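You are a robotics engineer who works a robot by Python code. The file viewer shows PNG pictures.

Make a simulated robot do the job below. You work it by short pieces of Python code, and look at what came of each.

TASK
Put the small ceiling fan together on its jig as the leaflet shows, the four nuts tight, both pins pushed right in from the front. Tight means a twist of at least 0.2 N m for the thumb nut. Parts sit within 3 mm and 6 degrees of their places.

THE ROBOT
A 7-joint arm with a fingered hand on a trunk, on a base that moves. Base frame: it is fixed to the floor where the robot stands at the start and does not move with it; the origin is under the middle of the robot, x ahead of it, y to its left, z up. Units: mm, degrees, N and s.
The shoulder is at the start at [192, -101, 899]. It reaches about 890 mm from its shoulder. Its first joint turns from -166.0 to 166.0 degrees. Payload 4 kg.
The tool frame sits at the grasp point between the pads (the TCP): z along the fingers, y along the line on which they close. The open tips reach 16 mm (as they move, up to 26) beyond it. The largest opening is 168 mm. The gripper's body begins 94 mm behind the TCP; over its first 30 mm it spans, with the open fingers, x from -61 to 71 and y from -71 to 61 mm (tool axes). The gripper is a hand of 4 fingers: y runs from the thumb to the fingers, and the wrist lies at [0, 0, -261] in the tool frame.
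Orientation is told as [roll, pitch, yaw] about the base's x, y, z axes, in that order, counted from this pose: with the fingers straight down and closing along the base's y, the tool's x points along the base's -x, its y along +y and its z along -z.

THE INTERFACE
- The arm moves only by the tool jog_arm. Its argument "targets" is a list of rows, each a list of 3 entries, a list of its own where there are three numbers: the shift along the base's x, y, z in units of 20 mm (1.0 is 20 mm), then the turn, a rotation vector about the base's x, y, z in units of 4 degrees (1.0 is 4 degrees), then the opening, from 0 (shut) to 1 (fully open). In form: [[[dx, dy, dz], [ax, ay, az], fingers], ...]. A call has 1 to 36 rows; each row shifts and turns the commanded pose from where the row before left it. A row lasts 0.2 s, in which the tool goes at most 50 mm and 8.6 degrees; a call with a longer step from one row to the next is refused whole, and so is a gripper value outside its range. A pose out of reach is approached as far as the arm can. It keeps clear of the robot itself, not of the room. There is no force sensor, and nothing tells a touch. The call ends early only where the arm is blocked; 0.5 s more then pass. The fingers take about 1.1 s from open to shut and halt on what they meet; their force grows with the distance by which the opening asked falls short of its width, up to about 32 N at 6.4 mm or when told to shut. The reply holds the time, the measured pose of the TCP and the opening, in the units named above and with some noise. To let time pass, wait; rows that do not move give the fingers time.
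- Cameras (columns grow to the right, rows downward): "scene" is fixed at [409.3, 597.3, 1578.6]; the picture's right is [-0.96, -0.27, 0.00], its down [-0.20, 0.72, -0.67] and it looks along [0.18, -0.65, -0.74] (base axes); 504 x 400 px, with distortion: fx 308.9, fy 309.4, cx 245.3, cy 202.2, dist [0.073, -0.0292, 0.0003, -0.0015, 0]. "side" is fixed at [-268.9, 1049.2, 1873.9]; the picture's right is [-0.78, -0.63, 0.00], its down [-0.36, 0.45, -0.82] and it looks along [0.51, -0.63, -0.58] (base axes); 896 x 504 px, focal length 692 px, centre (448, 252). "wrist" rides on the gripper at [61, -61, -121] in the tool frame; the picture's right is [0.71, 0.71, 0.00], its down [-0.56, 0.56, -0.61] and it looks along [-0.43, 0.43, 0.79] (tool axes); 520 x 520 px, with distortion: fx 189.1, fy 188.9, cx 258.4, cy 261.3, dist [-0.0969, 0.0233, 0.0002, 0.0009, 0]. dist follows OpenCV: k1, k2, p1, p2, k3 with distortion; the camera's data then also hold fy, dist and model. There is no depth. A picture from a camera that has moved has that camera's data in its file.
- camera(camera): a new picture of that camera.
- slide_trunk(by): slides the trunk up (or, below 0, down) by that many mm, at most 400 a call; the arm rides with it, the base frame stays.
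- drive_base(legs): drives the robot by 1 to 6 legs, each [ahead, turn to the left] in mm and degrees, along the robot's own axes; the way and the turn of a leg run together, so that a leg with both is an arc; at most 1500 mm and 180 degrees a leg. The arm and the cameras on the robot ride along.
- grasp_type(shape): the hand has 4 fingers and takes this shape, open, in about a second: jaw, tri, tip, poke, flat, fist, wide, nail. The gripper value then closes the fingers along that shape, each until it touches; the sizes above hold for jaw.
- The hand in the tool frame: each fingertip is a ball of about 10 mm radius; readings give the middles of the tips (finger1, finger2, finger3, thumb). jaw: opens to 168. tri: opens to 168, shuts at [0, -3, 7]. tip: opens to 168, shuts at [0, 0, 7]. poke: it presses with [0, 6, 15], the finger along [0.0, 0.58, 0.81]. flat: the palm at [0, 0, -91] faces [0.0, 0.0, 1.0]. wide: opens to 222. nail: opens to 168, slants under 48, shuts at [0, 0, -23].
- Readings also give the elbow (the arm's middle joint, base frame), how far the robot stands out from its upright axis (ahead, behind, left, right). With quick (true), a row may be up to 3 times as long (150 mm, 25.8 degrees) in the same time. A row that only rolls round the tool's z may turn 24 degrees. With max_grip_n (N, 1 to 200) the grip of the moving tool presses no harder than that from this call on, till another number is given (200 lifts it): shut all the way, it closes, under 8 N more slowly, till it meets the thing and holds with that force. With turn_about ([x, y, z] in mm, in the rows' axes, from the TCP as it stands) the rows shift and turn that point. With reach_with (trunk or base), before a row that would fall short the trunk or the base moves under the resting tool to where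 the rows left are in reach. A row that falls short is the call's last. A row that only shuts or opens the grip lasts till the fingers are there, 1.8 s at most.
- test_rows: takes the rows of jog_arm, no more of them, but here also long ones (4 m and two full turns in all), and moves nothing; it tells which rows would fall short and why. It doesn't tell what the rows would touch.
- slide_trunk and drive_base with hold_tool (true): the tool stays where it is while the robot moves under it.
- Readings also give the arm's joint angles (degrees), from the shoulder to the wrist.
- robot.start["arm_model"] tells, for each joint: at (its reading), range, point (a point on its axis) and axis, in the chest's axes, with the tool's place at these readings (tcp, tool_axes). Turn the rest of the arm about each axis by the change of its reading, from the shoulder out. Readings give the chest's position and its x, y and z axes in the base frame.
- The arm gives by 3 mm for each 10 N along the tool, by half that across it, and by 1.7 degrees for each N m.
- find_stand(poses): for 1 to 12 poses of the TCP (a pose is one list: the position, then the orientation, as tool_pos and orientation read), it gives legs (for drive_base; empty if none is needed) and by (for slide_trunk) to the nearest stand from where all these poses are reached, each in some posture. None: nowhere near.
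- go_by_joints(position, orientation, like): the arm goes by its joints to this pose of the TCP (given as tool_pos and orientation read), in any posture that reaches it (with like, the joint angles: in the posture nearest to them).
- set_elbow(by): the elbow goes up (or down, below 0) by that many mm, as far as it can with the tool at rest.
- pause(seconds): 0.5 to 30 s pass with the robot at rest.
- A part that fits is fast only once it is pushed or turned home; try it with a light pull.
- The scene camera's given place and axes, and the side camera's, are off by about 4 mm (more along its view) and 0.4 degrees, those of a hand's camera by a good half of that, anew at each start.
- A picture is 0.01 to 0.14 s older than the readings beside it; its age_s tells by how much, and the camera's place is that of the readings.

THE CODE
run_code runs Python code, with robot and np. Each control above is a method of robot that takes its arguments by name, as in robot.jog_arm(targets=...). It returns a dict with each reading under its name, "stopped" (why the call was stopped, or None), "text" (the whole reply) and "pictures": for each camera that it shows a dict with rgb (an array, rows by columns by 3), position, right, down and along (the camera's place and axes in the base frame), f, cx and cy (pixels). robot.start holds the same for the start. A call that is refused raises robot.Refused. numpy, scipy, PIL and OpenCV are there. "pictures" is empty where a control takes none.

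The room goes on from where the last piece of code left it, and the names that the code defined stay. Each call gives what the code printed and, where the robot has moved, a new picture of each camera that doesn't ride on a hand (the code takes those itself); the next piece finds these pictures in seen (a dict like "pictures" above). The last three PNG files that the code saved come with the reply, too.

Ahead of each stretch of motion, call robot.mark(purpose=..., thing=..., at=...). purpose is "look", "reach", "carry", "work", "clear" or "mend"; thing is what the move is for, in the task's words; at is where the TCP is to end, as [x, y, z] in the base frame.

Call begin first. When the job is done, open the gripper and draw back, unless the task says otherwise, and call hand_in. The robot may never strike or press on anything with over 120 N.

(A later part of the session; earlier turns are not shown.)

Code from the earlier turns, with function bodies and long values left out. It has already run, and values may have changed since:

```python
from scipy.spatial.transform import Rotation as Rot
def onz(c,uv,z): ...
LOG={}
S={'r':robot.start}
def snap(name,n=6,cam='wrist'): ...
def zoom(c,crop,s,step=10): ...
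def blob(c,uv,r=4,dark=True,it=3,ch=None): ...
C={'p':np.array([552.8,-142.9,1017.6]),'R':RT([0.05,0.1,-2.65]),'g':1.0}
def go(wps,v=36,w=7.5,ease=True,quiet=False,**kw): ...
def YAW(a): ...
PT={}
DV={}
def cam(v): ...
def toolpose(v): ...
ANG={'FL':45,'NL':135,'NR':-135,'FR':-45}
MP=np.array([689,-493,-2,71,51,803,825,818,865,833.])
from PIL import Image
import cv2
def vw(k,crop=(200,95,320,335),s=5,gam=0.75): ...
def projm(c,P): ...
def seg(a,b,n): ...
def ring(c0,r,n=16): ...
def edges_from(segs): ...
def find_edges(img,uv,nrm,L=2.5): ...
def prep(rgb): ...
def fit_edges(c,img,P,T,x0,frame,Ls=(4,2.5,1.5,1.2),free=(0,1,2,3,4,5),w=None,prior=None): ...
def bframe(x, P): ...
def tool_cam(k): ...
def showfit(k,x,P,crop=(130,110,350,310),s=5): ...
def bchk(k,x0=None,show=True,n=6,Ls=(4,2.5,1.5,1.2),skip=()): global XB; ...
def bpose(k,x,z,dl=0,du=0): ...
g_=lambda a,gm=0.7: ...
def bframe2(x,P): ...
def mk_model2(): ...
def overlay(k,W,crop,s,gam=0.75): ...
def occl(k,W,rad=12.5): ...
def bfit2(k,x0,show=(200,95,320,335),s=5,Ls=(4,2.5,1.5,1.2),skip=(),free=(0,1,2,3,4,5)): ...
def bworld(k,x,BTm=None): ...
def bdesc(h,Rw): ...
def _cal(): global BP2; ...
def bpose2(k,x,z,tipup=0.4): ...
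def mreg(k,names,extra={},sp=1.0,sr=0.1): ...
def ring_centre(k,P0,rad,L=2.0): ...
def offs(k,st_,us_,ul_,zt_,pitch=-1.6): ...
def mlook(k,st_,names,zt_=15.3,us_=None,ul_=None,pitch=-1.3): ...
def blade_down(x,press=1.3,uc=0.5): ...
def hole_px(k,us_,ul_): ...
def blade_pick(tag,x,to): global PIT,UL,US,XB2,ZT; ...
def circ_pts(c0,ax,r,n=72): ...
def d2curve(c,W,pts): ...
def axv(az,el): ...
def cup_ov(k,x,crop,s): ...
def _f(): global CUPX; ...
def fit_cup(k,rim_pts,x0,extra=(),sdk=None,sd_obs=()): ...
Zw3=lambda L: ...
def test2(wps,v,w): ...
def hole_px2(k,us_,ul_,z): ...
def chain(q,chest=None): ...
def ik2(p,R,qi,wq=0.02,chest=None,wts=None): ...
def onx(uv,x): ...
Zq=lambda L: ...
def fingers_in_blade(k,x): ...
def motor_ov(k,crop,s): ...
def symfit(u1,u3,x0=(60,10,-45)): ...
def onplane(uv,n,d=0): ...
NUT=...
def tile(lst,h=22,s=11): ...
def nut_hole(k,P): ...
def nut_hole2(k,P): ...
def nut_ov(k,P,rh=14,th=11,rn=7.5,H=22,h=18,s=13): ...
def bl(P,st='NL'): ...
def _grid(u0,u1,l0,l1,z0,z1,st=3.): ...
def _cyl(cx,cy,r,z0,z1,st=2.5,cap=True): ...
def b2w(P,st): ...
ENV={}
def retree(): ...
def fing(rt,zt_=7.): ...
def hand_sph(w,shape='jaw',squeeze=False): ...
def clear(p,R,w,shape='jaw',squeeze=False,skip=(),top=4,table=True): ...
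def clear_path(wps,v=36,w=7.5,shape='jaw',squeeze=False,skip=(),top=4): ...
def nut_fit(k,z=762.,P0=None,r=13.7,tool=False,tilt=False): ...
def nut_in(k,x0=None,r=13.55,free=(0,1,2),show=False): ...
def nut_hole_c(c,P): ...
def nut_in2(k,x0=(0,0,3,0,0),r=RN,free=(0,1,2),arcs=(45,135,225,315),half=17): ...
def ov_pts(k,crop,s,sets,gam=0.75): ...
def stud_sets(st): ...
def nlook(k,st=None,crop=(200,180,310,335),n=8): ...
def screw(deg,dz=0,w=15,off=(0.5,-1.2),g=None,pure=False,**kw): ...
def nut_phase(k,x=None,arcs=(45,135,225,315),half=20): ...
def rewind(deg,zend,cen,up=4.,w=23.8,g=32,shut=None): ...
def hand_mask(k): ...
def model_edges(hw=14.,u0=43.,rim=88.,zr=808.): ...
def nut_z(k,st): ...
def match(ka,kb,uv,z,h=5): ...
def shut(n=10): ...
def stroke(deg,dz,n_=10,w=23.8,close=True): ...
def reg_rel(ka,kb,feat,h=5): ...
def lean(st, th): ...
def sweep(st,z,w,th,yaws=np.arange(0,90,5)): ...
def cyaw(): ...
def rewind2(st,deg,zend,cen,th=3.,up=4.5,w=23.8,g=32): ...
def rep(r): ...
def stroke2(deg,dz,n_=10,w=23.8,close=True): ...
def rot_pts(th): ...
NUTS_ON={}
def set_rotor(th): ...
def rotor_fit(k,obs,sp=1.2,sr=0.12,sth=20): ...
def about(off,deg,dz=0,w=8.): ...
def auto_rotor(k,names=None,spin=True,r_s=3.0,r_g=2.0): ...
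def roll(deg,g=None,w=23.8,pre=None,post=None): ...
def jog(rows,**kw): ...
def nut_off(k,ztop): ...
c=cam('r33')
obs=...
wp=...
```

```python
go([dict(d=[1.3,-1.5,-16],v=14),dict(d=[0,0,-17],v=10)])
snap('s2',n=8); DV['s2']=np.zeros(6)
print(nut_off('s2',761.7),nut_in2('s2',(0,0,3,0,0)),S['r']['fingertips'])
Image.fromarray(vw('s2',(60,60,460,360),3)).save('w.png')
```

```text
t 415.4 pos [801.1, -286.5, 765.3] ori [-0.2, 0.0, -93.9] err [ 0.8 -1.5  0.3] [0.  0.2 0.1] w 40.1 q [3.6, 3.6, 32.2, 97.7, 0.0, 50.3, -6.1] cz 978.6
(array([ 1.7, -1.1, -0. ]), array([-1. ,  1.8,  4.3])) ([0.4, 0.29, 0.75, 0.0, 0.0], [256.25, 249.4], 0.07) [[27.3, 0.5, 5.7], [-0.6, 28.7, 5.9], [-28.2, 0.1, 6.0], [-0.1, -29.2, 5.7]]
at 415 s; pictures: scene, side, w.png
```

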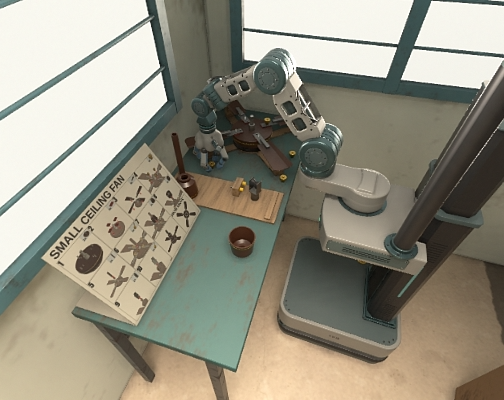

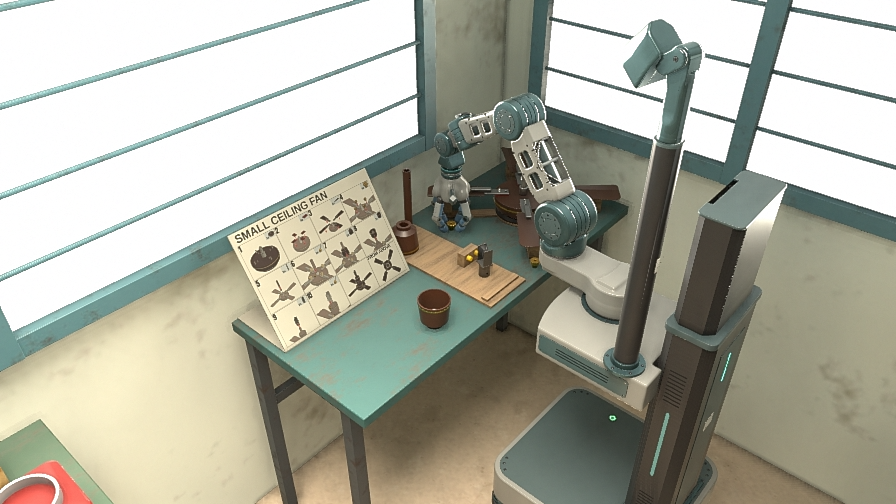

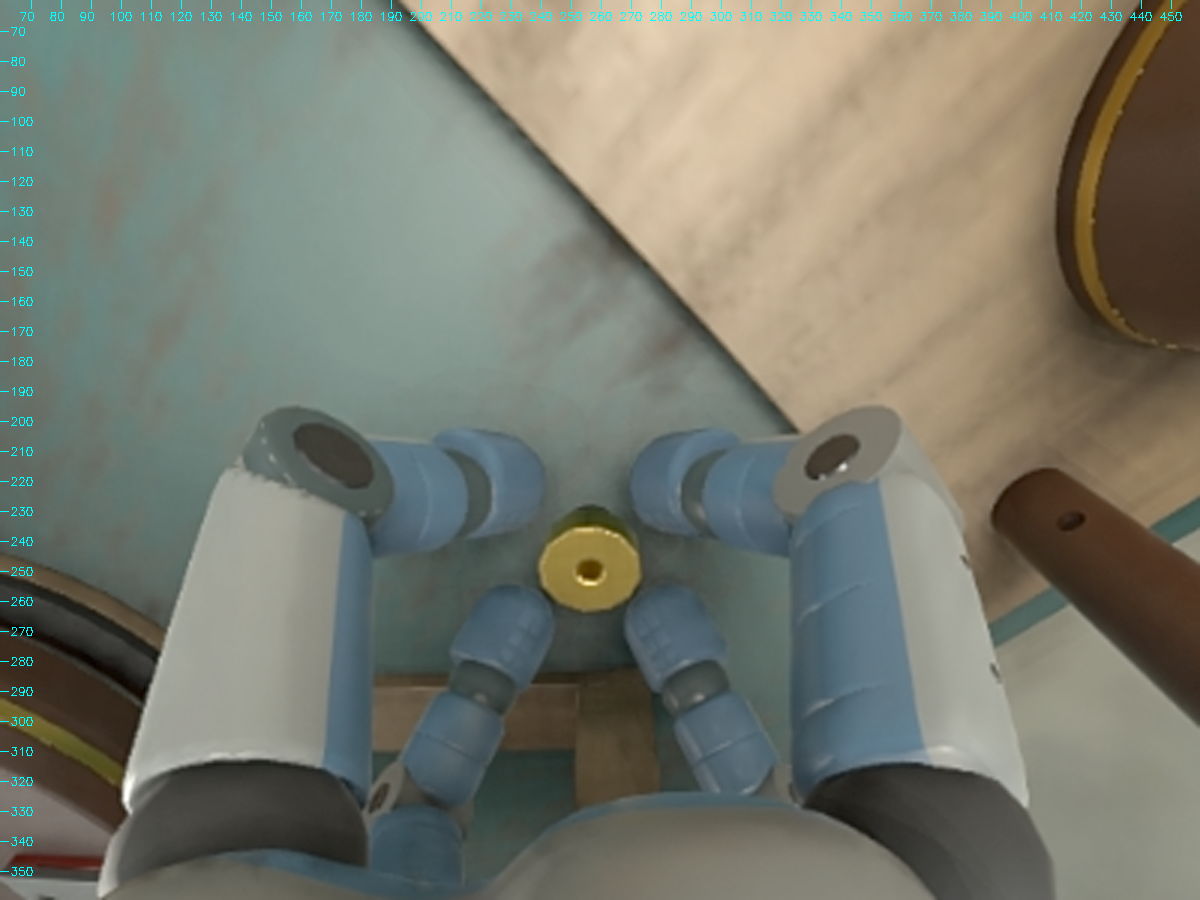

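```python
go([dict(d=[0.6,-0.4,0],g=32,n=1),dict(d=[0,0,0],g=0,n=1),dict(d=[0,0,0],n=5)],ease=False,max_grip_n=10)
snap('s3',n=6); print(nut_in2('s3'),nut_in2('s3',free=(0,1,2,3,4)),S['r']['fingertips'])
Image.fromarray(vw('s3',(210,200,300,290),8)).save('w.png')
del ENV['nutC']; retree()
tg=PT['sFL']
wp=[dict(d=[-3,4,10],v=10),dict(d=[-10,12,30],v=20),dict(p=[783,-285,862],R=YAW(305)),dict(p=[765,-370,876],R=YAW(352)),dict(p=[tg[0]+1,tg[1]+6,874],R=YAW(394)),dict(p=[tg[0],tg[1]+1,865],R=YAW(400))]
print(tg,clear_path(wp,26,8.3,top=6)); test2(wp,26,8.3)
```

```text
t 417.8 pos [801.2, -286.5, 765.0] ori [-0.2, 0.0, -93.9] err [ 0.3 -1.1  0. ] [0.  0.2 0.1] w 32.7 q [3.6, 3.6, 32.2, 97.7, 0.0, 50.3, -6.1] cz 978.6
([0.75, -1.44, 0.08, 0.0, 0.0], [254.87, 248.46], 0.17) ([0.16, -0.9, 1.25, -2.33, -0.72], [254.87, 248.46], 0.07) [[19.5, -0.1, 4.0], [0.1, 19.2, 3.3], [-19.6, 0.3, 3.9], [-0.2, -20.6, 3.9]]
[ 747.6 -448.9  826.4] (20, [(6.7, 'table', 'f1', 0), (7.9, 'bladeFL', 'f3', 0), (13.4, 'spindle', 'f1', 19), (16.4, 'postFL', 'f2', 0), (20.5, 'ribFL', 'f3', 19), (37.0, 'motor', 'f1', 19)])
20 rows
every row is in reach
fingertips at the last pose, as now bent (base frame): [[732.0, -461.0, 861.0], [735.0, -434.0, 861.0], [763.0, -435.0, 862.0], [761.0, -464.0, 862.0]]
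at 418 s; pictures: scene, side, w.png
```

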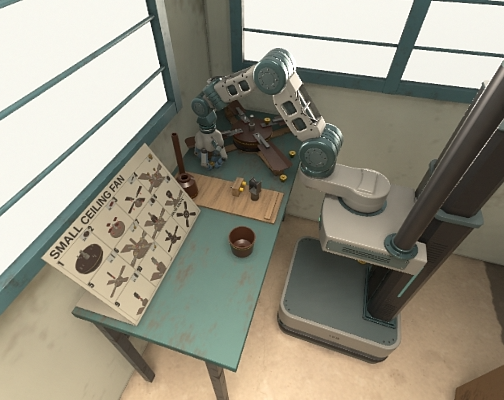

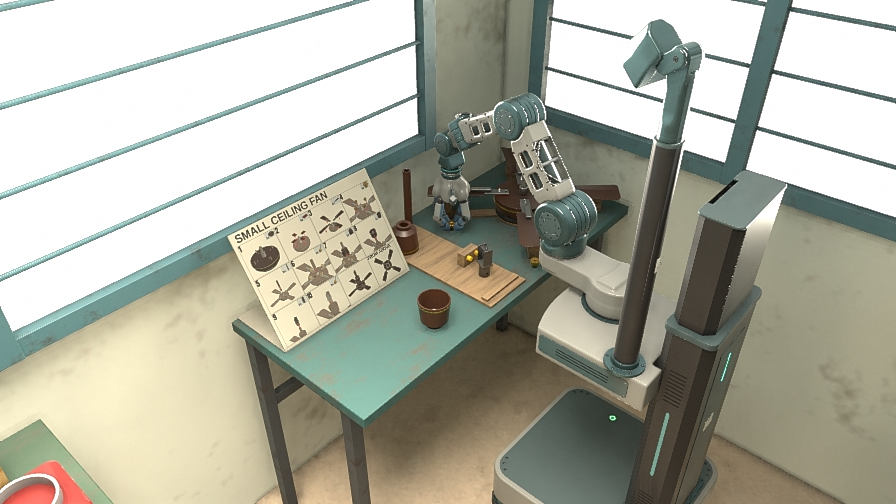

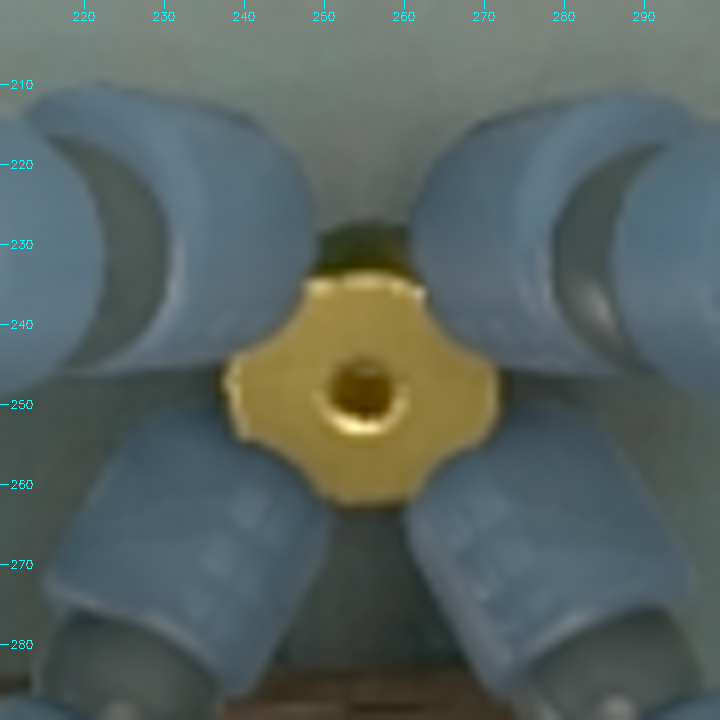

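```python
robot.mark(purpose='carry',thing='thumb nut',at=[748,-449,846])
go(wp[:2],26,8.3,max_grip_n=10)
snap('s4',n=6); print(nut_in2('s4'),nut_in2('s4',free=(0,1,2,3,4)),S['r']['fingertips'])
Image.fromarray(vw('s4',(210,200,300,290),8)).save('w.png')
```

```text
t 419.1 pos [788.5, -270.8, 806.8] ori [-0.1, 0.0, -93.9] err [ 0.6 -1.4  1.8] [0.  0.1 0.1] w 33.2 q [2.5, 3.4, 25.0, 99.8, 0.0, 55.3, -4.7] cz 978.6
([1.07, -1.81, -0.62, 0.0, 0.0], [254.92, 248.35], 0.19) ([0.47, -1.23, 0.61, -2.12, -0.92], [254.92, 248.35], 0.08) [[19.5, -0.1, 4.0], [0.1, 19.2, 3.3], [-19.6, 0.3, 3.9], [-0.2, -20.6, 3.9]]
at 419 s; pictures: scene, side, w.png
```

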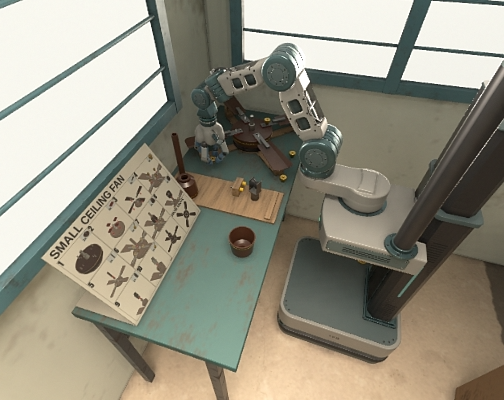

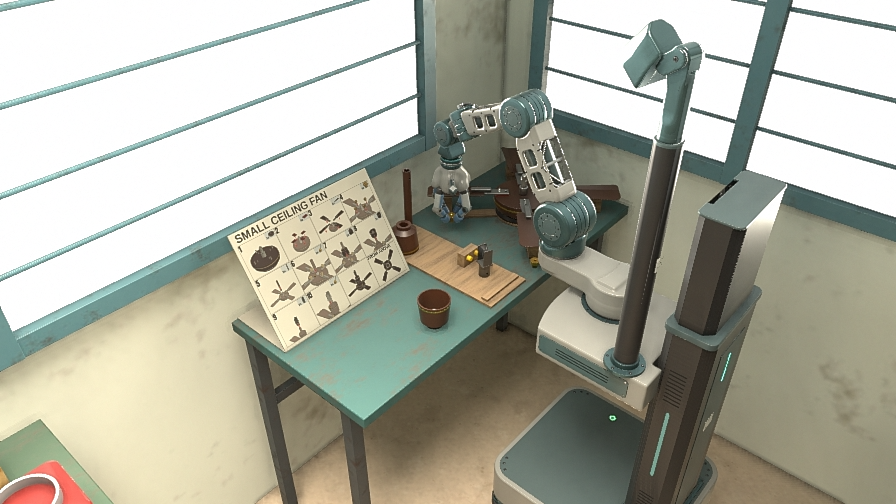

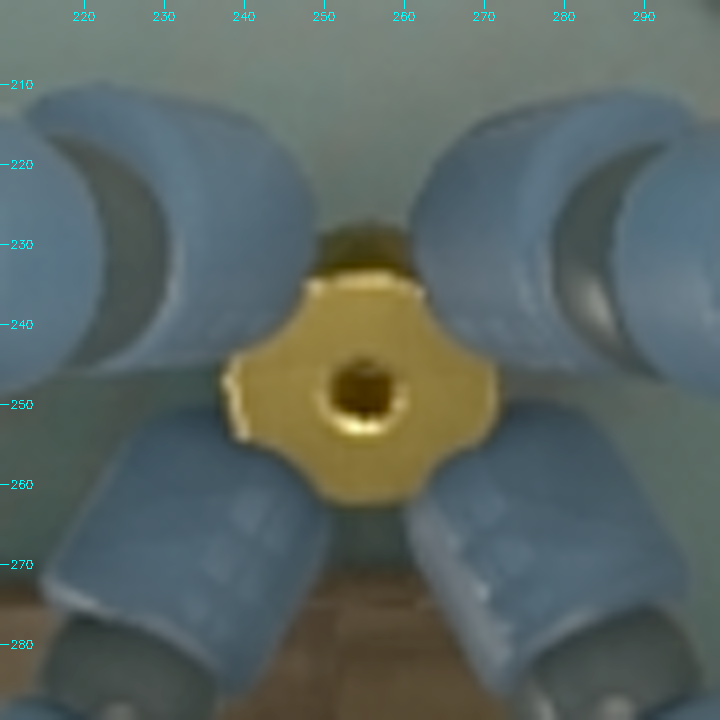

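```python
wp2=wp[2:]; wp2[-1]=dict(p=[tg[0],tg[1]+1,862],R=YAW(400))
go(wp2,26,8.3,max_grip_n=10)
snap('s5',n=10); DV['s5']=np.zeros(6); print(nut_in2('s5'),nut_in2('s5',free=(0,1,2,3,4)))
Image.fromarray(ov_pts('s5',(90,20,430,330),3,sum([stud_sets(s) for s in ANG],[]))).save('w.png')
Image.fromarray(ov_pts('s5',(240,200,280,240),20,[])).save('w2.png')
```

```text
t 423.3 pos [747.8, -449.8, 862.2] ori [-0.1, 0.0, 40.1] err [ 0.2 -1.9  0.2] [-0.1 -0.1  0.1] w 32.6 q [34.5, -15.8, 23.8, 89.7, 0.0, 66.5, -151.6] cz 978.6
([0.22, -0.95, 1.22, 0.0, 0.0], [254.75, 248.5], 0.19) ([-1.57, 0.59, 4.76, -1.96, -3.82], [254.75, 248.5], 0.19)
at 423 s; pictures: scene, side, w.png, w2.png
```

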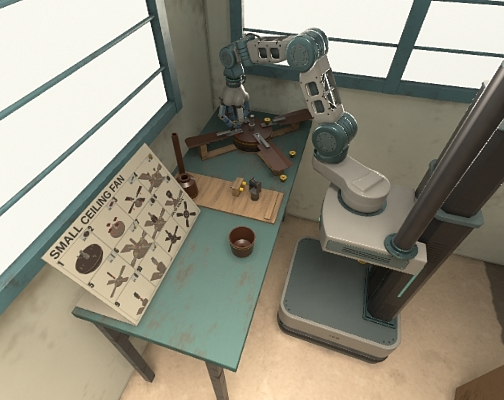

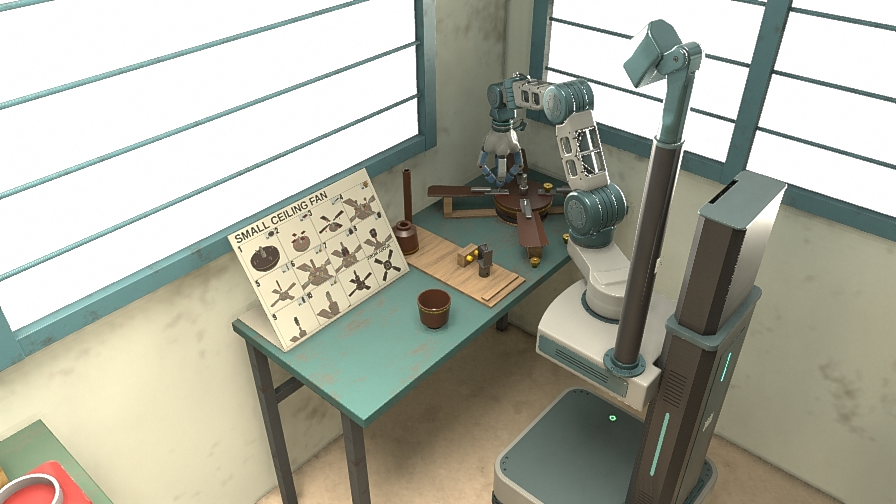

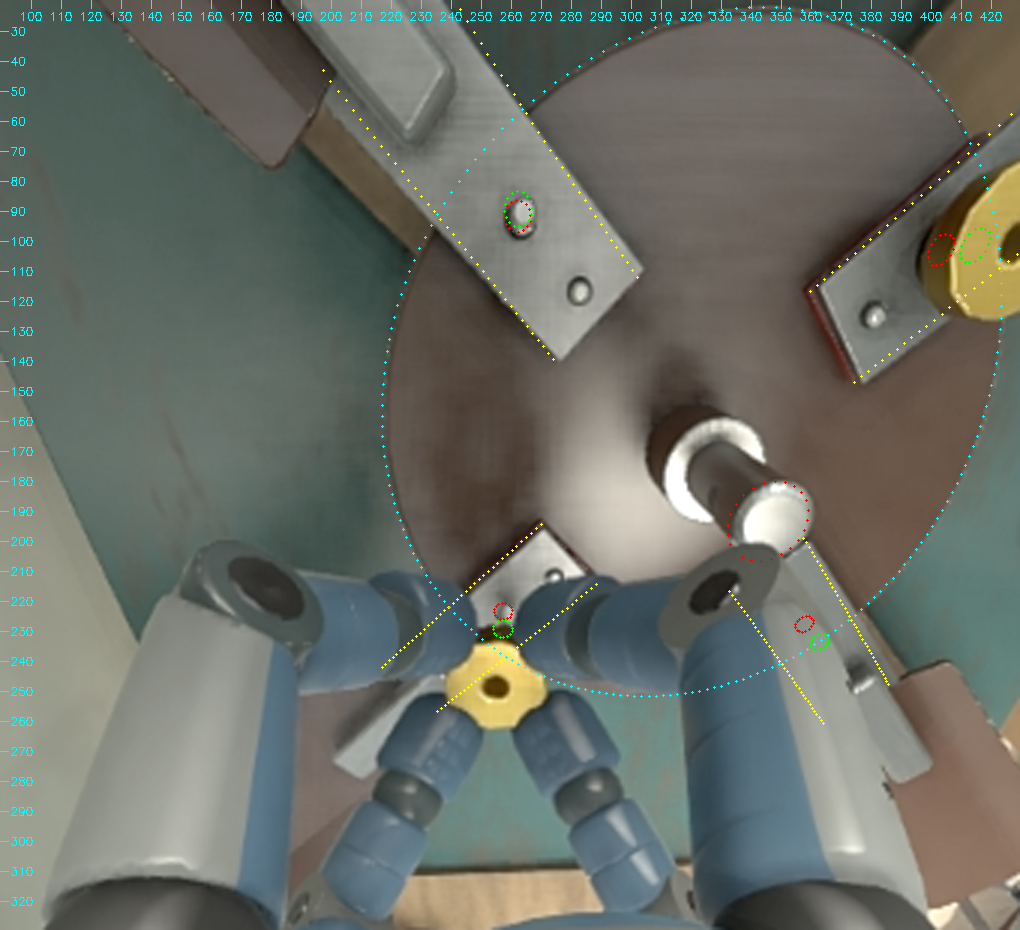

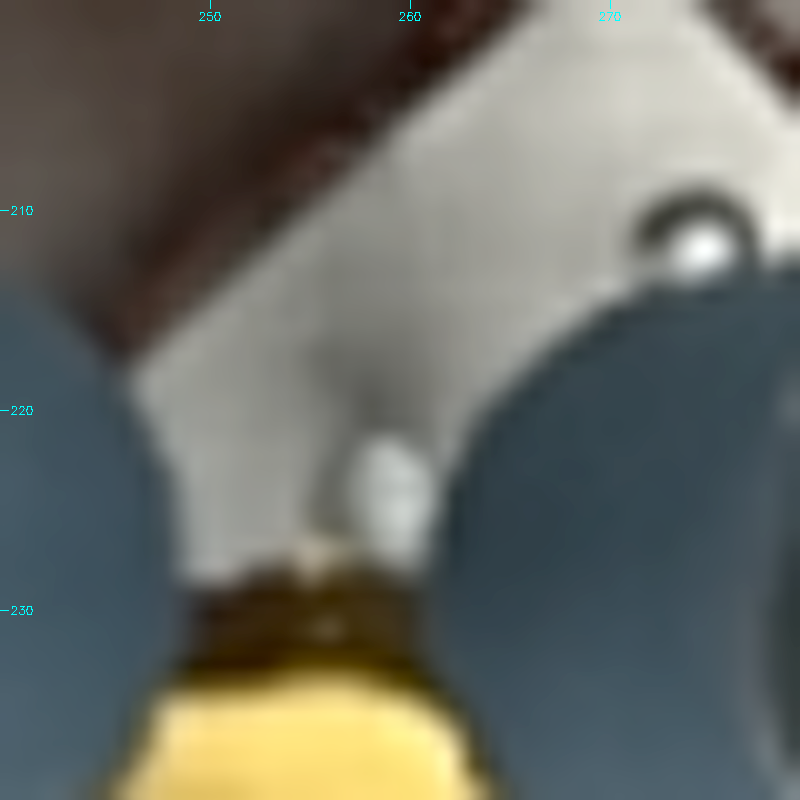

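```python
c=cam('s5')
obs={n:blob(c,uv,r=r_,dark=False) for n,uv,r_ in [('sFR',(263,90.3),5),('gFR',(283,116.5),3),('gNR',(381,124.5),3)]}
obs.update({'gFL':(274.6,211.9),'hFL':(258.4,223.8),'spin':(347.0,194.2)}); print(obs)
set_rotor(rotor_fit('s5',obs))
p_,R_=toolpose('s5'); NB=np.array([0.25,-0.75,22.5]); need=PT['sFL']-(p_+R_@NB); print(p_,'need',need)
go([dict(d=[need[0],need[1],need[2]+5],n=3),dict(d=[0,0,0],n=1)],max_grip_n=10)
snap('s6',n=10); DV['s6']=np.zeros(6)
Image.fromarray(ov_pts('s6',(190,60,430,300),4,sum([stud_sets(s) for s in ANG],[]))).save('w.png')
Image.fromarray(ov_pts('s6',(240,200,280,240),20,[])).save('w2.png')
```

```text
{'sFR': array([264.3,  90.2]), 'gFR': array([283.2, 117.1]), 'gNR': array([381.6, 125.5]), 'gFL': (274.6, 211.9), 'hFL': (258.4, 223.8), 'spin': (347.0, 194.2)}
rotor s5 [1.26, -0.58, 0.43, -0.02, -0.04, -0.0, -6.99] [0.2, -0.0, -0.2, -0.0, -0.1, -0.1, -0.2, 0.5, 0.0, -0.4, 0.1, 0.1]
[ 749.9 -450.4  862.8] need [ -2.5   2.1 -13.9]
t 424.8 pos [745.2, -449.7, 853.9] ori [0.0, 0.2, 40.1] err [ 0.1 -3.9  0.8] [-0.1  0.2  0.1] w 32.5 q [34.8, -16.1, 23.8, 91.5, 0.1, 64.6, -151.6] cz 978.6
at 425 s; pictures: scene, side, w.png, w2.png
```

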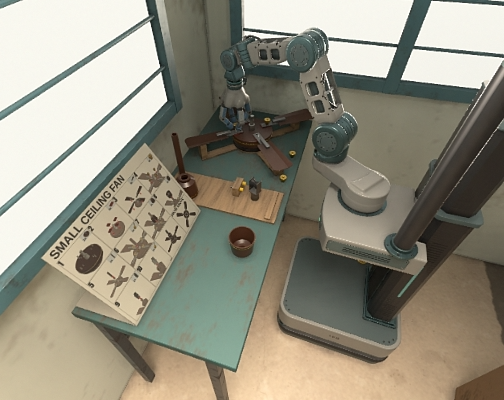

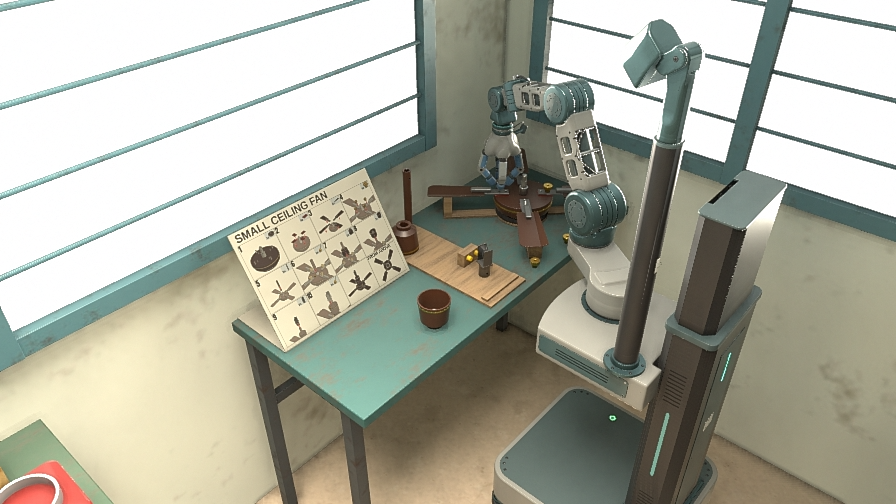

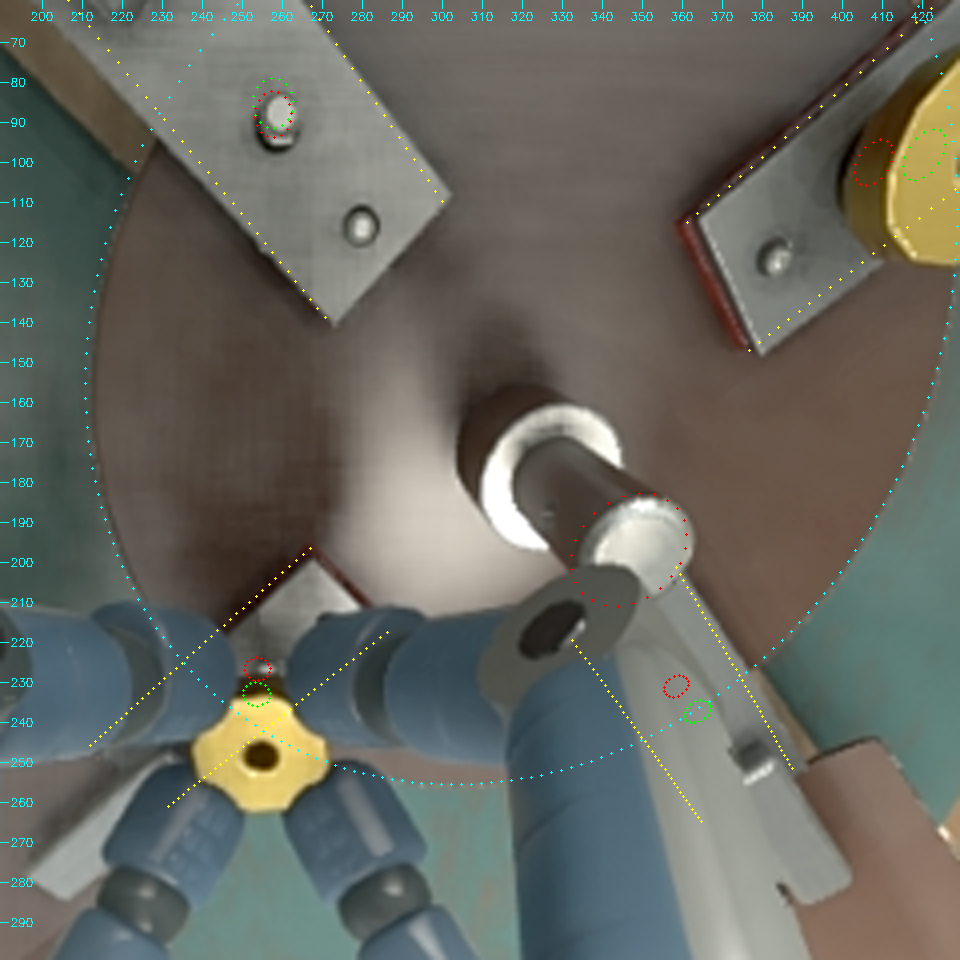

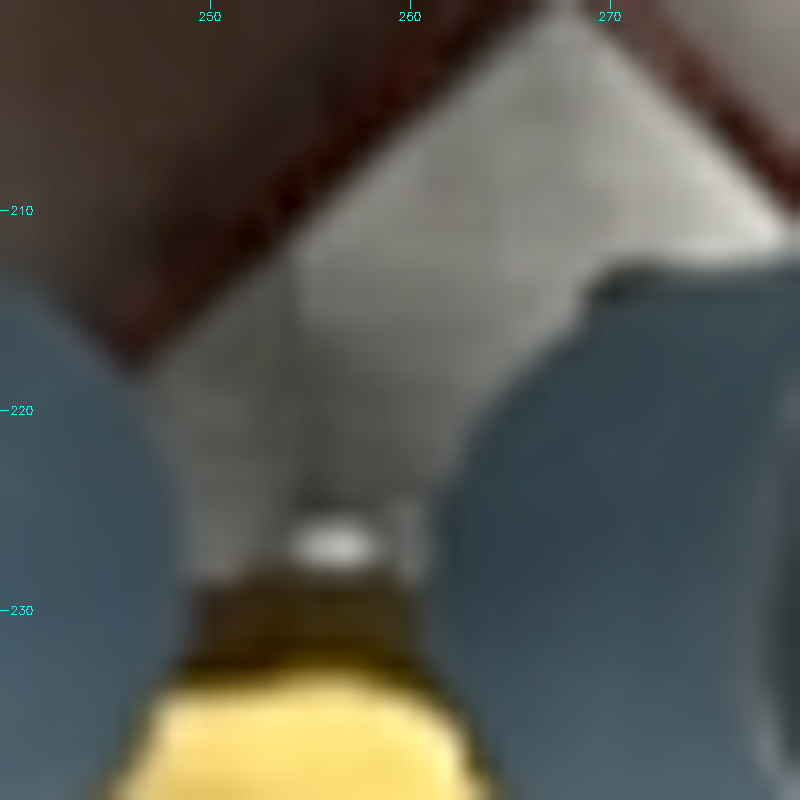

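```python
c=cam('s6')
obs={n:blob(c,uv,r=r_,dark=False) for n,uv,r_ in [('sFR',(259.3,87.5),5),('gFR',(279.7,116),3),('gNR',(383.5,124.5),3)]}
obs.update({'hFL':(255.6,228.0),'spin':(348.5,197.3)})
print(rotor_fit('s6',obs,sth=0.15))
p_,R_=toolpose('s6'); need=PT['sFL']-(p_+R_@NB); print(p_,'need',need)
F5=[((264,91),820),((283,117),817),((381,125),817),((302,109),814.5),((276,139),814.5),((362,117),813),((377,146),813),((270,197),813),((228,62),822),((335,166),830)]
reg_rel('s5','s6',F5); p_,R_=toolpose('s6'); need2=PT['sFL']-(p_+R_@NB); print(p_,'need',need2)
```

```text
rotor s6 [1.46, -0.84, 0.73, -0.14, 0.02, -0.03, -6.94] [0.1, 0.0, -0.1, -0.1, 0.1, -0.2, -0.1, -0.5, -0.1, 1.4]
-6.935051444618817
[ 747.2 -449.9  854. ] need [ 0.2  1.6 -5.1]
s6 [1.0, -1.2, 0.52, -0.04, -0.1, -0.08] res [0.04, 0.03, 0.09, 0.04, 0.13, 0.13, 0.13, 0.19, 0.09, 0.78]
[ 747. -450.  854.] need [ 0.3  1.7 -5.1]
at 425 s; pictures: none, as the robot has not moved
```

```python
go([dict(d=[0.2,1.3,-2],n=2),dict(d=[0,0,0],n=1)],max_grip_n=10)
snap('s7',n=10); reg_rel('s5','s7',F5); p_,R_=toolpose('s7'); need=PT['sFL']-(p_+R_@NB); print(p_,'need',need,nut_in2('s7'))
```

```text
t 426.2 pos [746.1, -446.0, 850.0] ori [0.0, 0.2, 40.1] err [ 0.8 -1.5 -1.1] [-0.1  0.2  0.1] w 32.5 q [34.6, -16.2, 23.9, 91.9, 0.1, 64.1, -151.3] cz 978.6
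s7 [1.77, 0.09, 0.2, -0.03, -0.04, -0.1] res [0.31, 0.13, 0.04, 0.2, 0.37, 0.19, 0.06, 0.21, 0.07, 0.31]
[ 747.6 -447.5  851.5] need [-0.2 -0.7 -2.6] ([0.15, -0.98, 1.36, 0.0, 0.0], [254.74, 248.46], 0.17)
at 426 s; pictures: scene, side
```

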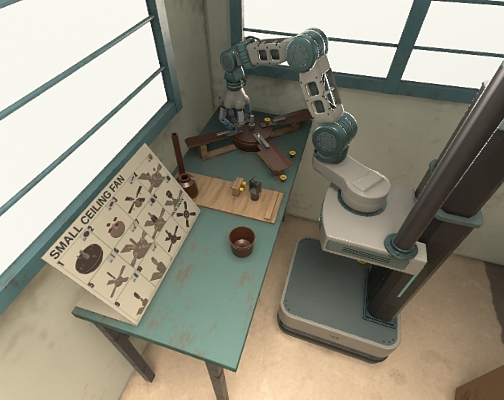

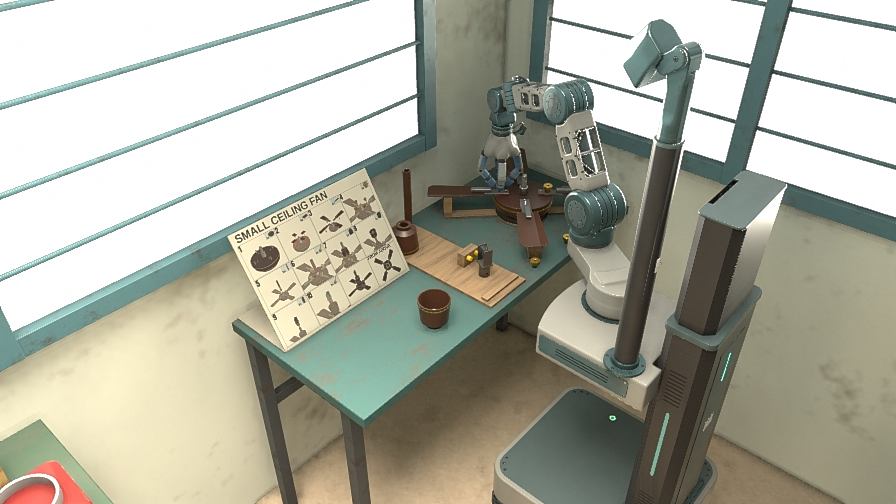

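```python
robot.mark(purpose='work',thing='thumb nut',at=[747.5,-449,842])
go([dict(d=[0,-0.8,-2],n=1),dict(d=[0,0,-4.5],n=3),dict(d=[0,0,0],n=1)],max_grip_n=10)
snap('s8',n=10); reg_rel('s5','s8',F5); p_,R_=toolpose('s8'); need=PT['sFL']-(p_+R_@NB); print(p_,'need',need,nut_in2('s8'),S['r']['fingertips'])
```

```text
t 427.9 pos [745.7, -448.2, 843.9] ori [0.0, 0.2, 40.1] err [ 0.4 -2.9 -0.7] [-0.1  0.2  0.1] w 32.9 q [34.8, -16.3, 24.3, 92.7, 0.2, 62.9, -151.4] cz 978.6
s8 [1.72, 0.29, -0.09, 0.03, -0.17, 0.02] res [0.33, 0.25, 0.05, 0.2, 0.73, 0.18, 0.22, 0.26, 0.09, 0.27]
[ 746.9 -448.6  844.6] need [0.5 0.3 4.3] ([-0.27, -0.64, 2.17, 0.0, 0.0], [254.78, 248.52], 0.13) [[19.5, -0.1, 4.0], [0.1, 19.2, 3.3], [-19.6, 0.3, 3.9], [-0.2, -20.6, 3.9]]
at 428 s; pictures: scene, side
```

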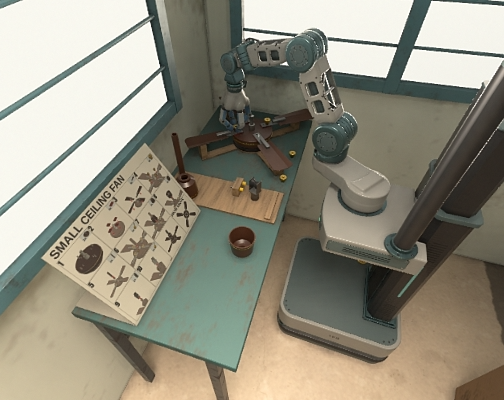

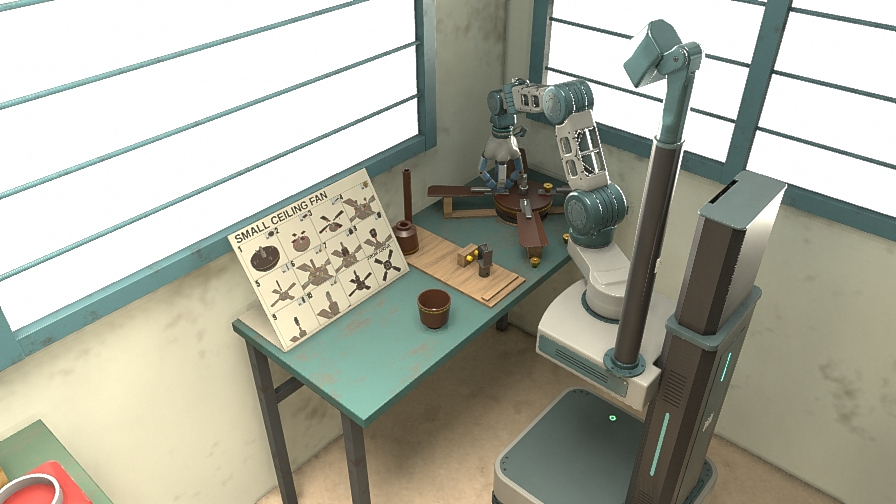

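```python
go([dict(d=[0,0,-3.0],n=2),dict(d=[0,0,0],n=1)],max_grip_n=10)
snap('s9',n=8); reg_rel('s5','s9',F5); print(toolpose('s9')[0],nut_in2('s9'),nut_z('s9','FL'),nut_phase('s9'))
screw(-322,-0.5,w=20,off=(0.2,-0.8),max_grip_n=10)
nlook('s10','FL',crop=(130,60,400,335)); print(nut_phase('s10'),S['r']['fingertips'])
```

```text
t 429.3 pos [745.9, -446.5, 843.3] ori [-0.4, -0.1, 40.1] err [ 0.6 -1.2  1.7] [-0.2 -0.3  0.1] w 33.2 q [34.8, -16.4, 24.2, 93.1, 0.2, 62.5, -151.4] cz 978.6
s9 [0.89, -0.6, -0.15, 0.05, -0.18, 0.05] res [0.22, 0.28, 0.12, 0.18, 0.77, 0.09, 0.15, 2.3, 0.08, 0.43]
[ 746.5 -448.4  844.1] ([-0.14, -1.04, 1.2, 0.0, 0.0], [254.41, 248.84], 0.09) (np.float64(842.45), 0.38, [746.53, -448.42, 844.11]) (-8.1, 0.16)
t 433.4 pos [744.9, -447.4, 842.0] ori [-0.5, 0.1, 77.7] err [-0.1 -1.7  0.9] [-0.2, -0.47, -0.3] w 33.2 q [-3.4, 36.7, 28.2, 87.1, -0.2, 64.3, 156.5]
s10 ([-0.23, -0.69, 1.76, 0.0, 0.0], [254.7, 248.61], 0.11) tool [ 745.4 -448.9  842.4] cmd [ 745.  -445.7  841.1] yaw 77.66
(-6.7, 0.14) [[20.1, 0.3, 3.7], [0.1, 19.2, 3.3], [-19.6, 0.3, 3.9], [-0.2, -20.6, 3.9]]
at 433 s; pictures: scene, side, w.png
```

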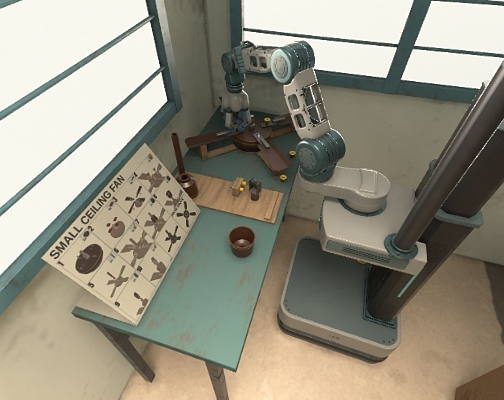

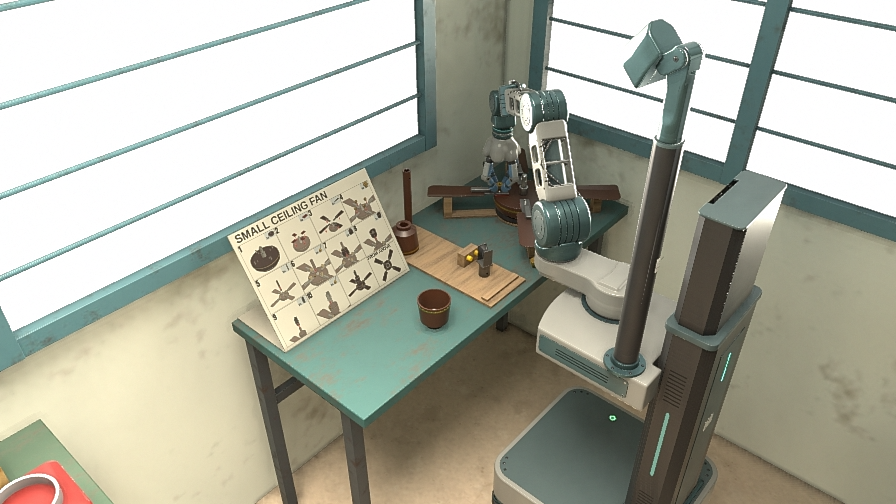

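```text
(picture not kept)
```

```python
def unlean_yaw():
    R=C['R']; a0=-R[:,2]; cr=np.cross([0,0,1.],a0); Lp=Rot.from_rotvec(cr).as_matrix(); Ry=Lp.T@R; return np.degrees(np.arctan2(-Ry[0,1],Ry[1,1]))
def back(st,deg,g_open=35,ztop=851.,th=3.,g_end=34):
    """let go, hop up, wind back"""
    y=unlean_yaw(); L=lean(st,th); R1=L@YAW(y+5); ax=L@[0,0,1.]
    piv=C['p']+C['R']@[0,0,7.]; q=piv+7*ax; q[2]=ztop
    rows=[[[0,0,0],[0,0,0],g_open/168.],[((q-C['p'])/20).tolist(),(np.degrees(Rot.from_matrix(R1@C['R'].T).as_rotvec())/4).tolist(),g_open/168.]]
    G=g_open/168. if g_open-g_end<4 else g_end/168.
    n=int(np.ceil((deg-12)/23.8)); rows+=[[[0,0,0],(ax*(deg-12)/n/4).tolist(),G]]*n+[[[0,0,0],(ax*7/4).tolist(),G]]
    C['p'],C['R'],C['g']=q,L@YAW(y+deg),G
    return jog(rows)
def centre(k,zn):
    snap(k,n=6); DV[k]=np.zeros(6); p_,R_=toolpose(k)
    d1,q1=nut_off(k,zn); x,uh,res=nut_in2(k,(q1[0],q1[1],q1[2],0,0),half=35)
    T=tool_cam(k); zt_=0.6*q1[2]+0.4*x[2] if abs(x[2]-q1[2])<4 else q1[2]; q=onz(T,uh,zt_); P=p_+R_@q
    ph=nut_phase(k,x=np.array(x))
    print(k,'nut in tool',np.round(q,1).tolist(),'(z by pose %.1f, by size %.1f)'%(q1[2],x[2]),'world',np.round(P,1).tolist(),'rotor %.1f'%((np.degrees(np.arctan2(P[1]-MP[1],P[0]-MP[0]))+45)%90-0 if False else (np.degrees(np.arctan2(P[1]-MP[1],P[0]-MP[0]))%90)-45),'phase',ph)
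    return q,ph
def down_turn(st,q,deg,zt_=3.3,tang=0.,n_=10,dz=-0.6,gain=0.85):
    """come down so that the nut's top is zt_ below the TCP, close, turn"""
    d=C['R']@(q-np.array([0,0,zt_])); lat=C['R']@np.r_[q[:2],0]; d=d-lat*(1-gain)
    G=C['g']; rows=[[(d*0.6/20).tolist(),[0,0,0],G],[(d*0.4/20).tolist(),[0,0,0],G],[[0,0,0],[0,0,0],G],[[0,0,0],[0,0,0],0.]]
    C['p']=C['p']+d; C['g']=0.
    return jog(rows+turn_rows(st,deg,dz,tang),max_grip_n=n_)
def turn_rows(st,deg,dz=0.,tang=0.):
    ax=-C['R'][:,2]; an=np.radians(ANG[st]+MP[2]); tv=np.array([-np.sin(an),np.cos(an),0])*tang+[0,0,dz]
    n=int(np.ceil((abs(deg)-12)/23.5)); m=min(0.3/max(np.linalg.norm(tv),1e-6),1/(n+2)); e=(1-m*n)/2
    rows=[[(tv*e/20).tolist(),(-ax*6/4).tolist(),0.]]+[[(tv*m/20).tolist(),(ax*(deg+12)/n/4).tolist(),0.]]*n+[[(tv*e/20).tolist(),(-ax*6/4).tolist(),0.]]
    C['p']=C['p']+tv; C['R']=Rot.from_rotvec(ax*np.radians(deg)).as_matrix()@C['R']
    return rows
def held(k):
    snap(k,n=6); DV[k]=np.zeros(6); x=nut_in2(k); ph=nut_phase(k); print(k,'held',x,'phase',ph,'tool',toolpose(k)[0],S['r']['fingertips']); return x,ph
back('FL',289,g_open=42)
q,ph=centre('s11',841.3)
Image.fromarray(vw('s11',(170,150,350,330),4)).save('w.png')
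```

```text
t 437.6 pos [745.0, -445.5, 850.6] ori [-1.6, 2.6, 7.1] err [-0.2 -0.1 -0.4] [-0.06, 0.02, 0.14] w 34.2 q [32.8, -16.3, 25.1, 90.3, 6.4, 66.1, -122.1]
s11 nut in tool [-0.8, -1.1, 9.5] (z by pose 10.4, by size 8.0) world [745.6, -448.1, 842.3] rotor -5.4 phase (10.5, 0.15)
at 438 s; pictures: scene, side, w.png
```

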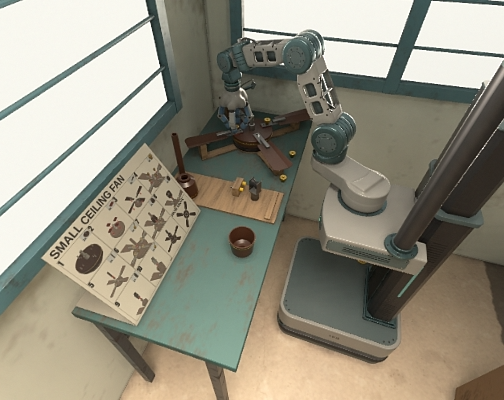

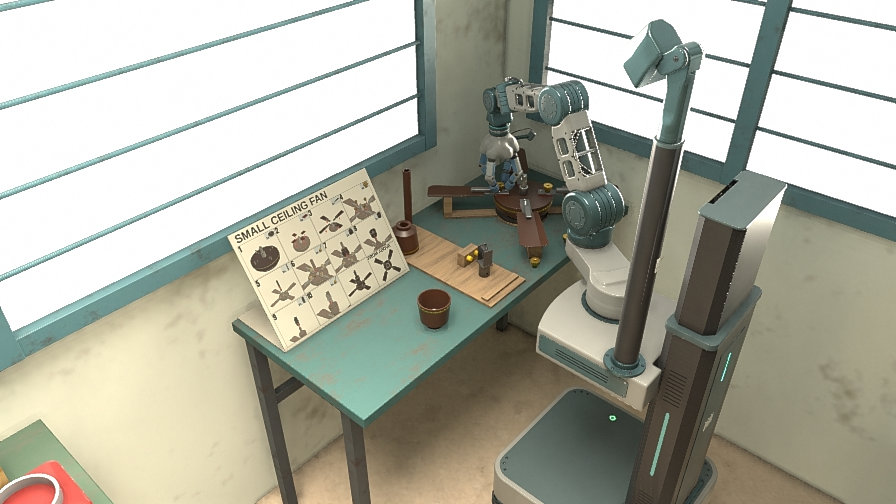

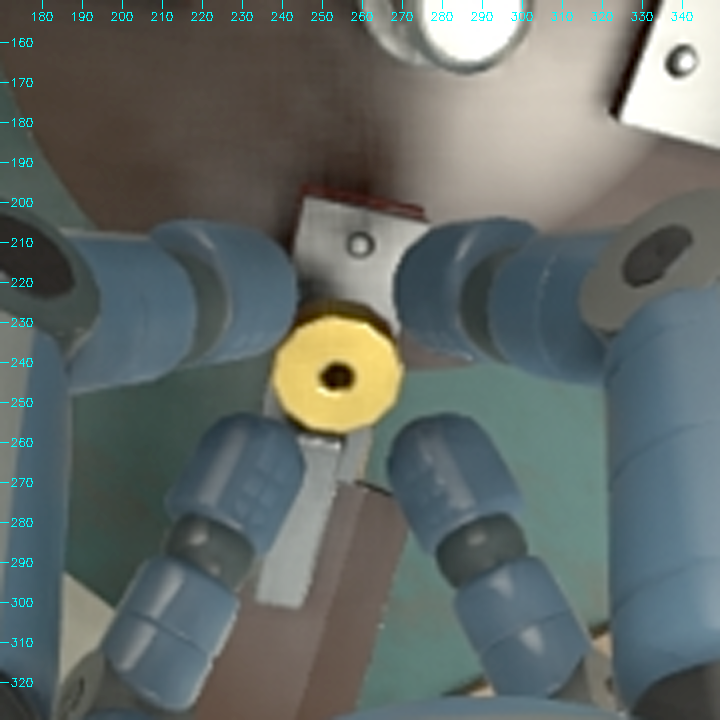

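```python
set_rotor(-6.0); turned={'FL':322.}
def ztop(st): return 842.3-0.86*turned[st]/360
down_turn('FL',q,-296); turned['FL']+=296; held('s12')
for i in range(2):
    back('FL',296); q,ph=centre('s13_%d'%i,ztop('FL'))
    if np.linalg.norm(q[:2])>3.5: print('off centre, stop'); break
    down_turn('FL',q,-296); turned['FL']+=296; x,ph2=held('s14_%d'%i)
print(turned)
Image.fromarray(vw('s14_%d'%i,(170,150,350,330),4)).save('w.png')
```

```text
t 442.4 pos [747.4, -449.5, 844.9] ori [1.2, 2.5, 70.9] err [ 1.6 -3.   0.7] [-0.13, -0.42, -0.12] w 22.9 q [-4.9, 35.8, 30.0, 83.9, 6.9, 66.6, 159.2]
s12 held ([-1.21, 0.33, 4.05, 0.0, 0.0], [254.94, 248.47], 0.16) phase (1.0, 0.15) tool [ 746.2 -449.1  845.2] [[18.7, -0.1, 6.2], [0.2, 20.3, 7.1], [-20.6, 0.2, 6.3], [-0.1, -19.0, 6.1]]
t 446.5 pos [744.8, -446.6, 850.5] ori [-1.5, 2.6, 7.1] err [-1.  -0.1 -0.5] [0.08, 0.07, 0.13] w 35.4 q [32.5, -15.6, 25.0, 90.2, 6.2, 66.3, -122.2]
s13_0 nut in tool [-1.2, -0.7, 10.5] (z by pose 10.7, by size 10.2) world [744.1, -448.6, 841.0] rotor -4.9 phase (-4.2, 0.1)
t 452.0 pos [746.0, -447.5, 844.7] ori [1.7, 2.4, 71.1] err [-0.6 -0.3  1.5] [0.17, 0.06, 0.06] w 25.1 q [-5.1, 36.0, 30.4, 83.3, 7.1, 67.1, 158.9]
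s14_0 held ([-0.95, 0.5, 5.05, 0.0, 0.0], [255.11, 247.7], 0.16) phase (-1.2, 0.16) tool [ 745.7 -449.2  842.6] [[18.7, 0.4, 5.1], [-0.4, 19.4, 7.4], [-20.0, 0.3, 5.9], [0.2, -19.5, 5.0]]
t 456.9 pos [745.3, -448.5, 852.2] ori [-1.6, 2.4, 7.0] err [-1.3 -1.3  1.2] [0.01, -0.14, 0.04] w 35.8 q [32.3, -15.4, 25.0, 89.9, 6.4, 66.4, -122.4]
s13_1 nut in tool [-0.8, 1.1, 13.4] (z by pose 14.2, by size 12.3) world [745.3, -448.5, 840.9] rotor -5.5 phase (-4.6, 0.13)
t 461.8 pos [749.4, -450.1, 841.0] ori [1.0, 2.5, 70.5] err [ 2.6 -3.6  0.8] [-0.15, -0.57, -0.51] w 23.4 q [-5.3, 36.4, 30.6, 83.2, 6.5, 66.3, 159.7]
s14_1 held ([0.16, -0.86, 4.38, 0.0, 0.0], [255.0, 246.27], 0.08) phase (14.6, 0.24) tool [ 749.1 -451.   841.4] [[19.0, 0.2, 4.8], [0.1, 16.2, 6.2], [-17.2, -0.3, 6.0], [-0.4, -20.6, 5.1]]
{'FL': 1210.0}
at 462 s; pictures: scene, side, w.png
```

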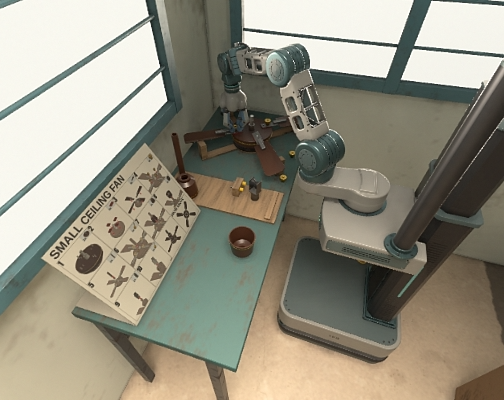

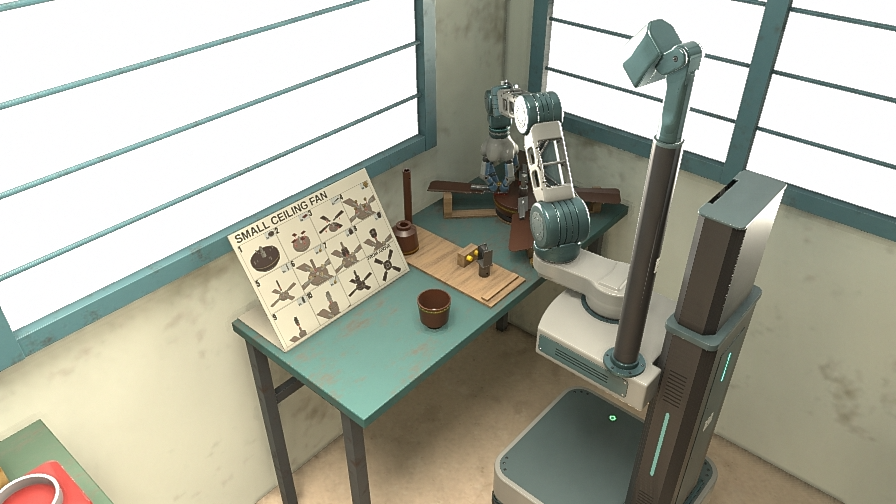

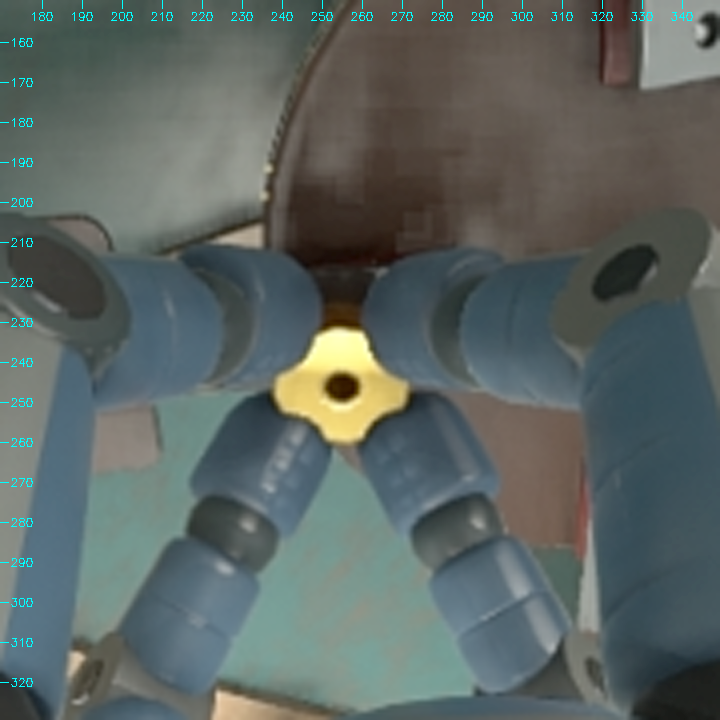

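```python
snap('sd3',n=10,cam='side'); snap('sc3',n=10,cam='scene')
Image.fromarray(np.vstack([zoom(LOG['sd3'],(410,140,640,280),5),zoom(LOG['sc3'],(170,85,334,195),7)[:,:1150] if False else cv2.resize(zoom(LOG['sc3'],(170,85,334,195),7),(1150,771))])).save('w.png')
Image.fromarray(np.hstack([vw('s14_0',(160,0,520,340),2),vw('s14_1',(160,0,520,340),2)])).save('w2.png')
Image.fromarray(np.hstack([vw('s13_0',(60,0,460,340),2),vw('s13_1',(60,0,460,340),2)])).save('w3.png')
```

```text
at 462 s; pictures: w.png, w2.png, w3.png
```

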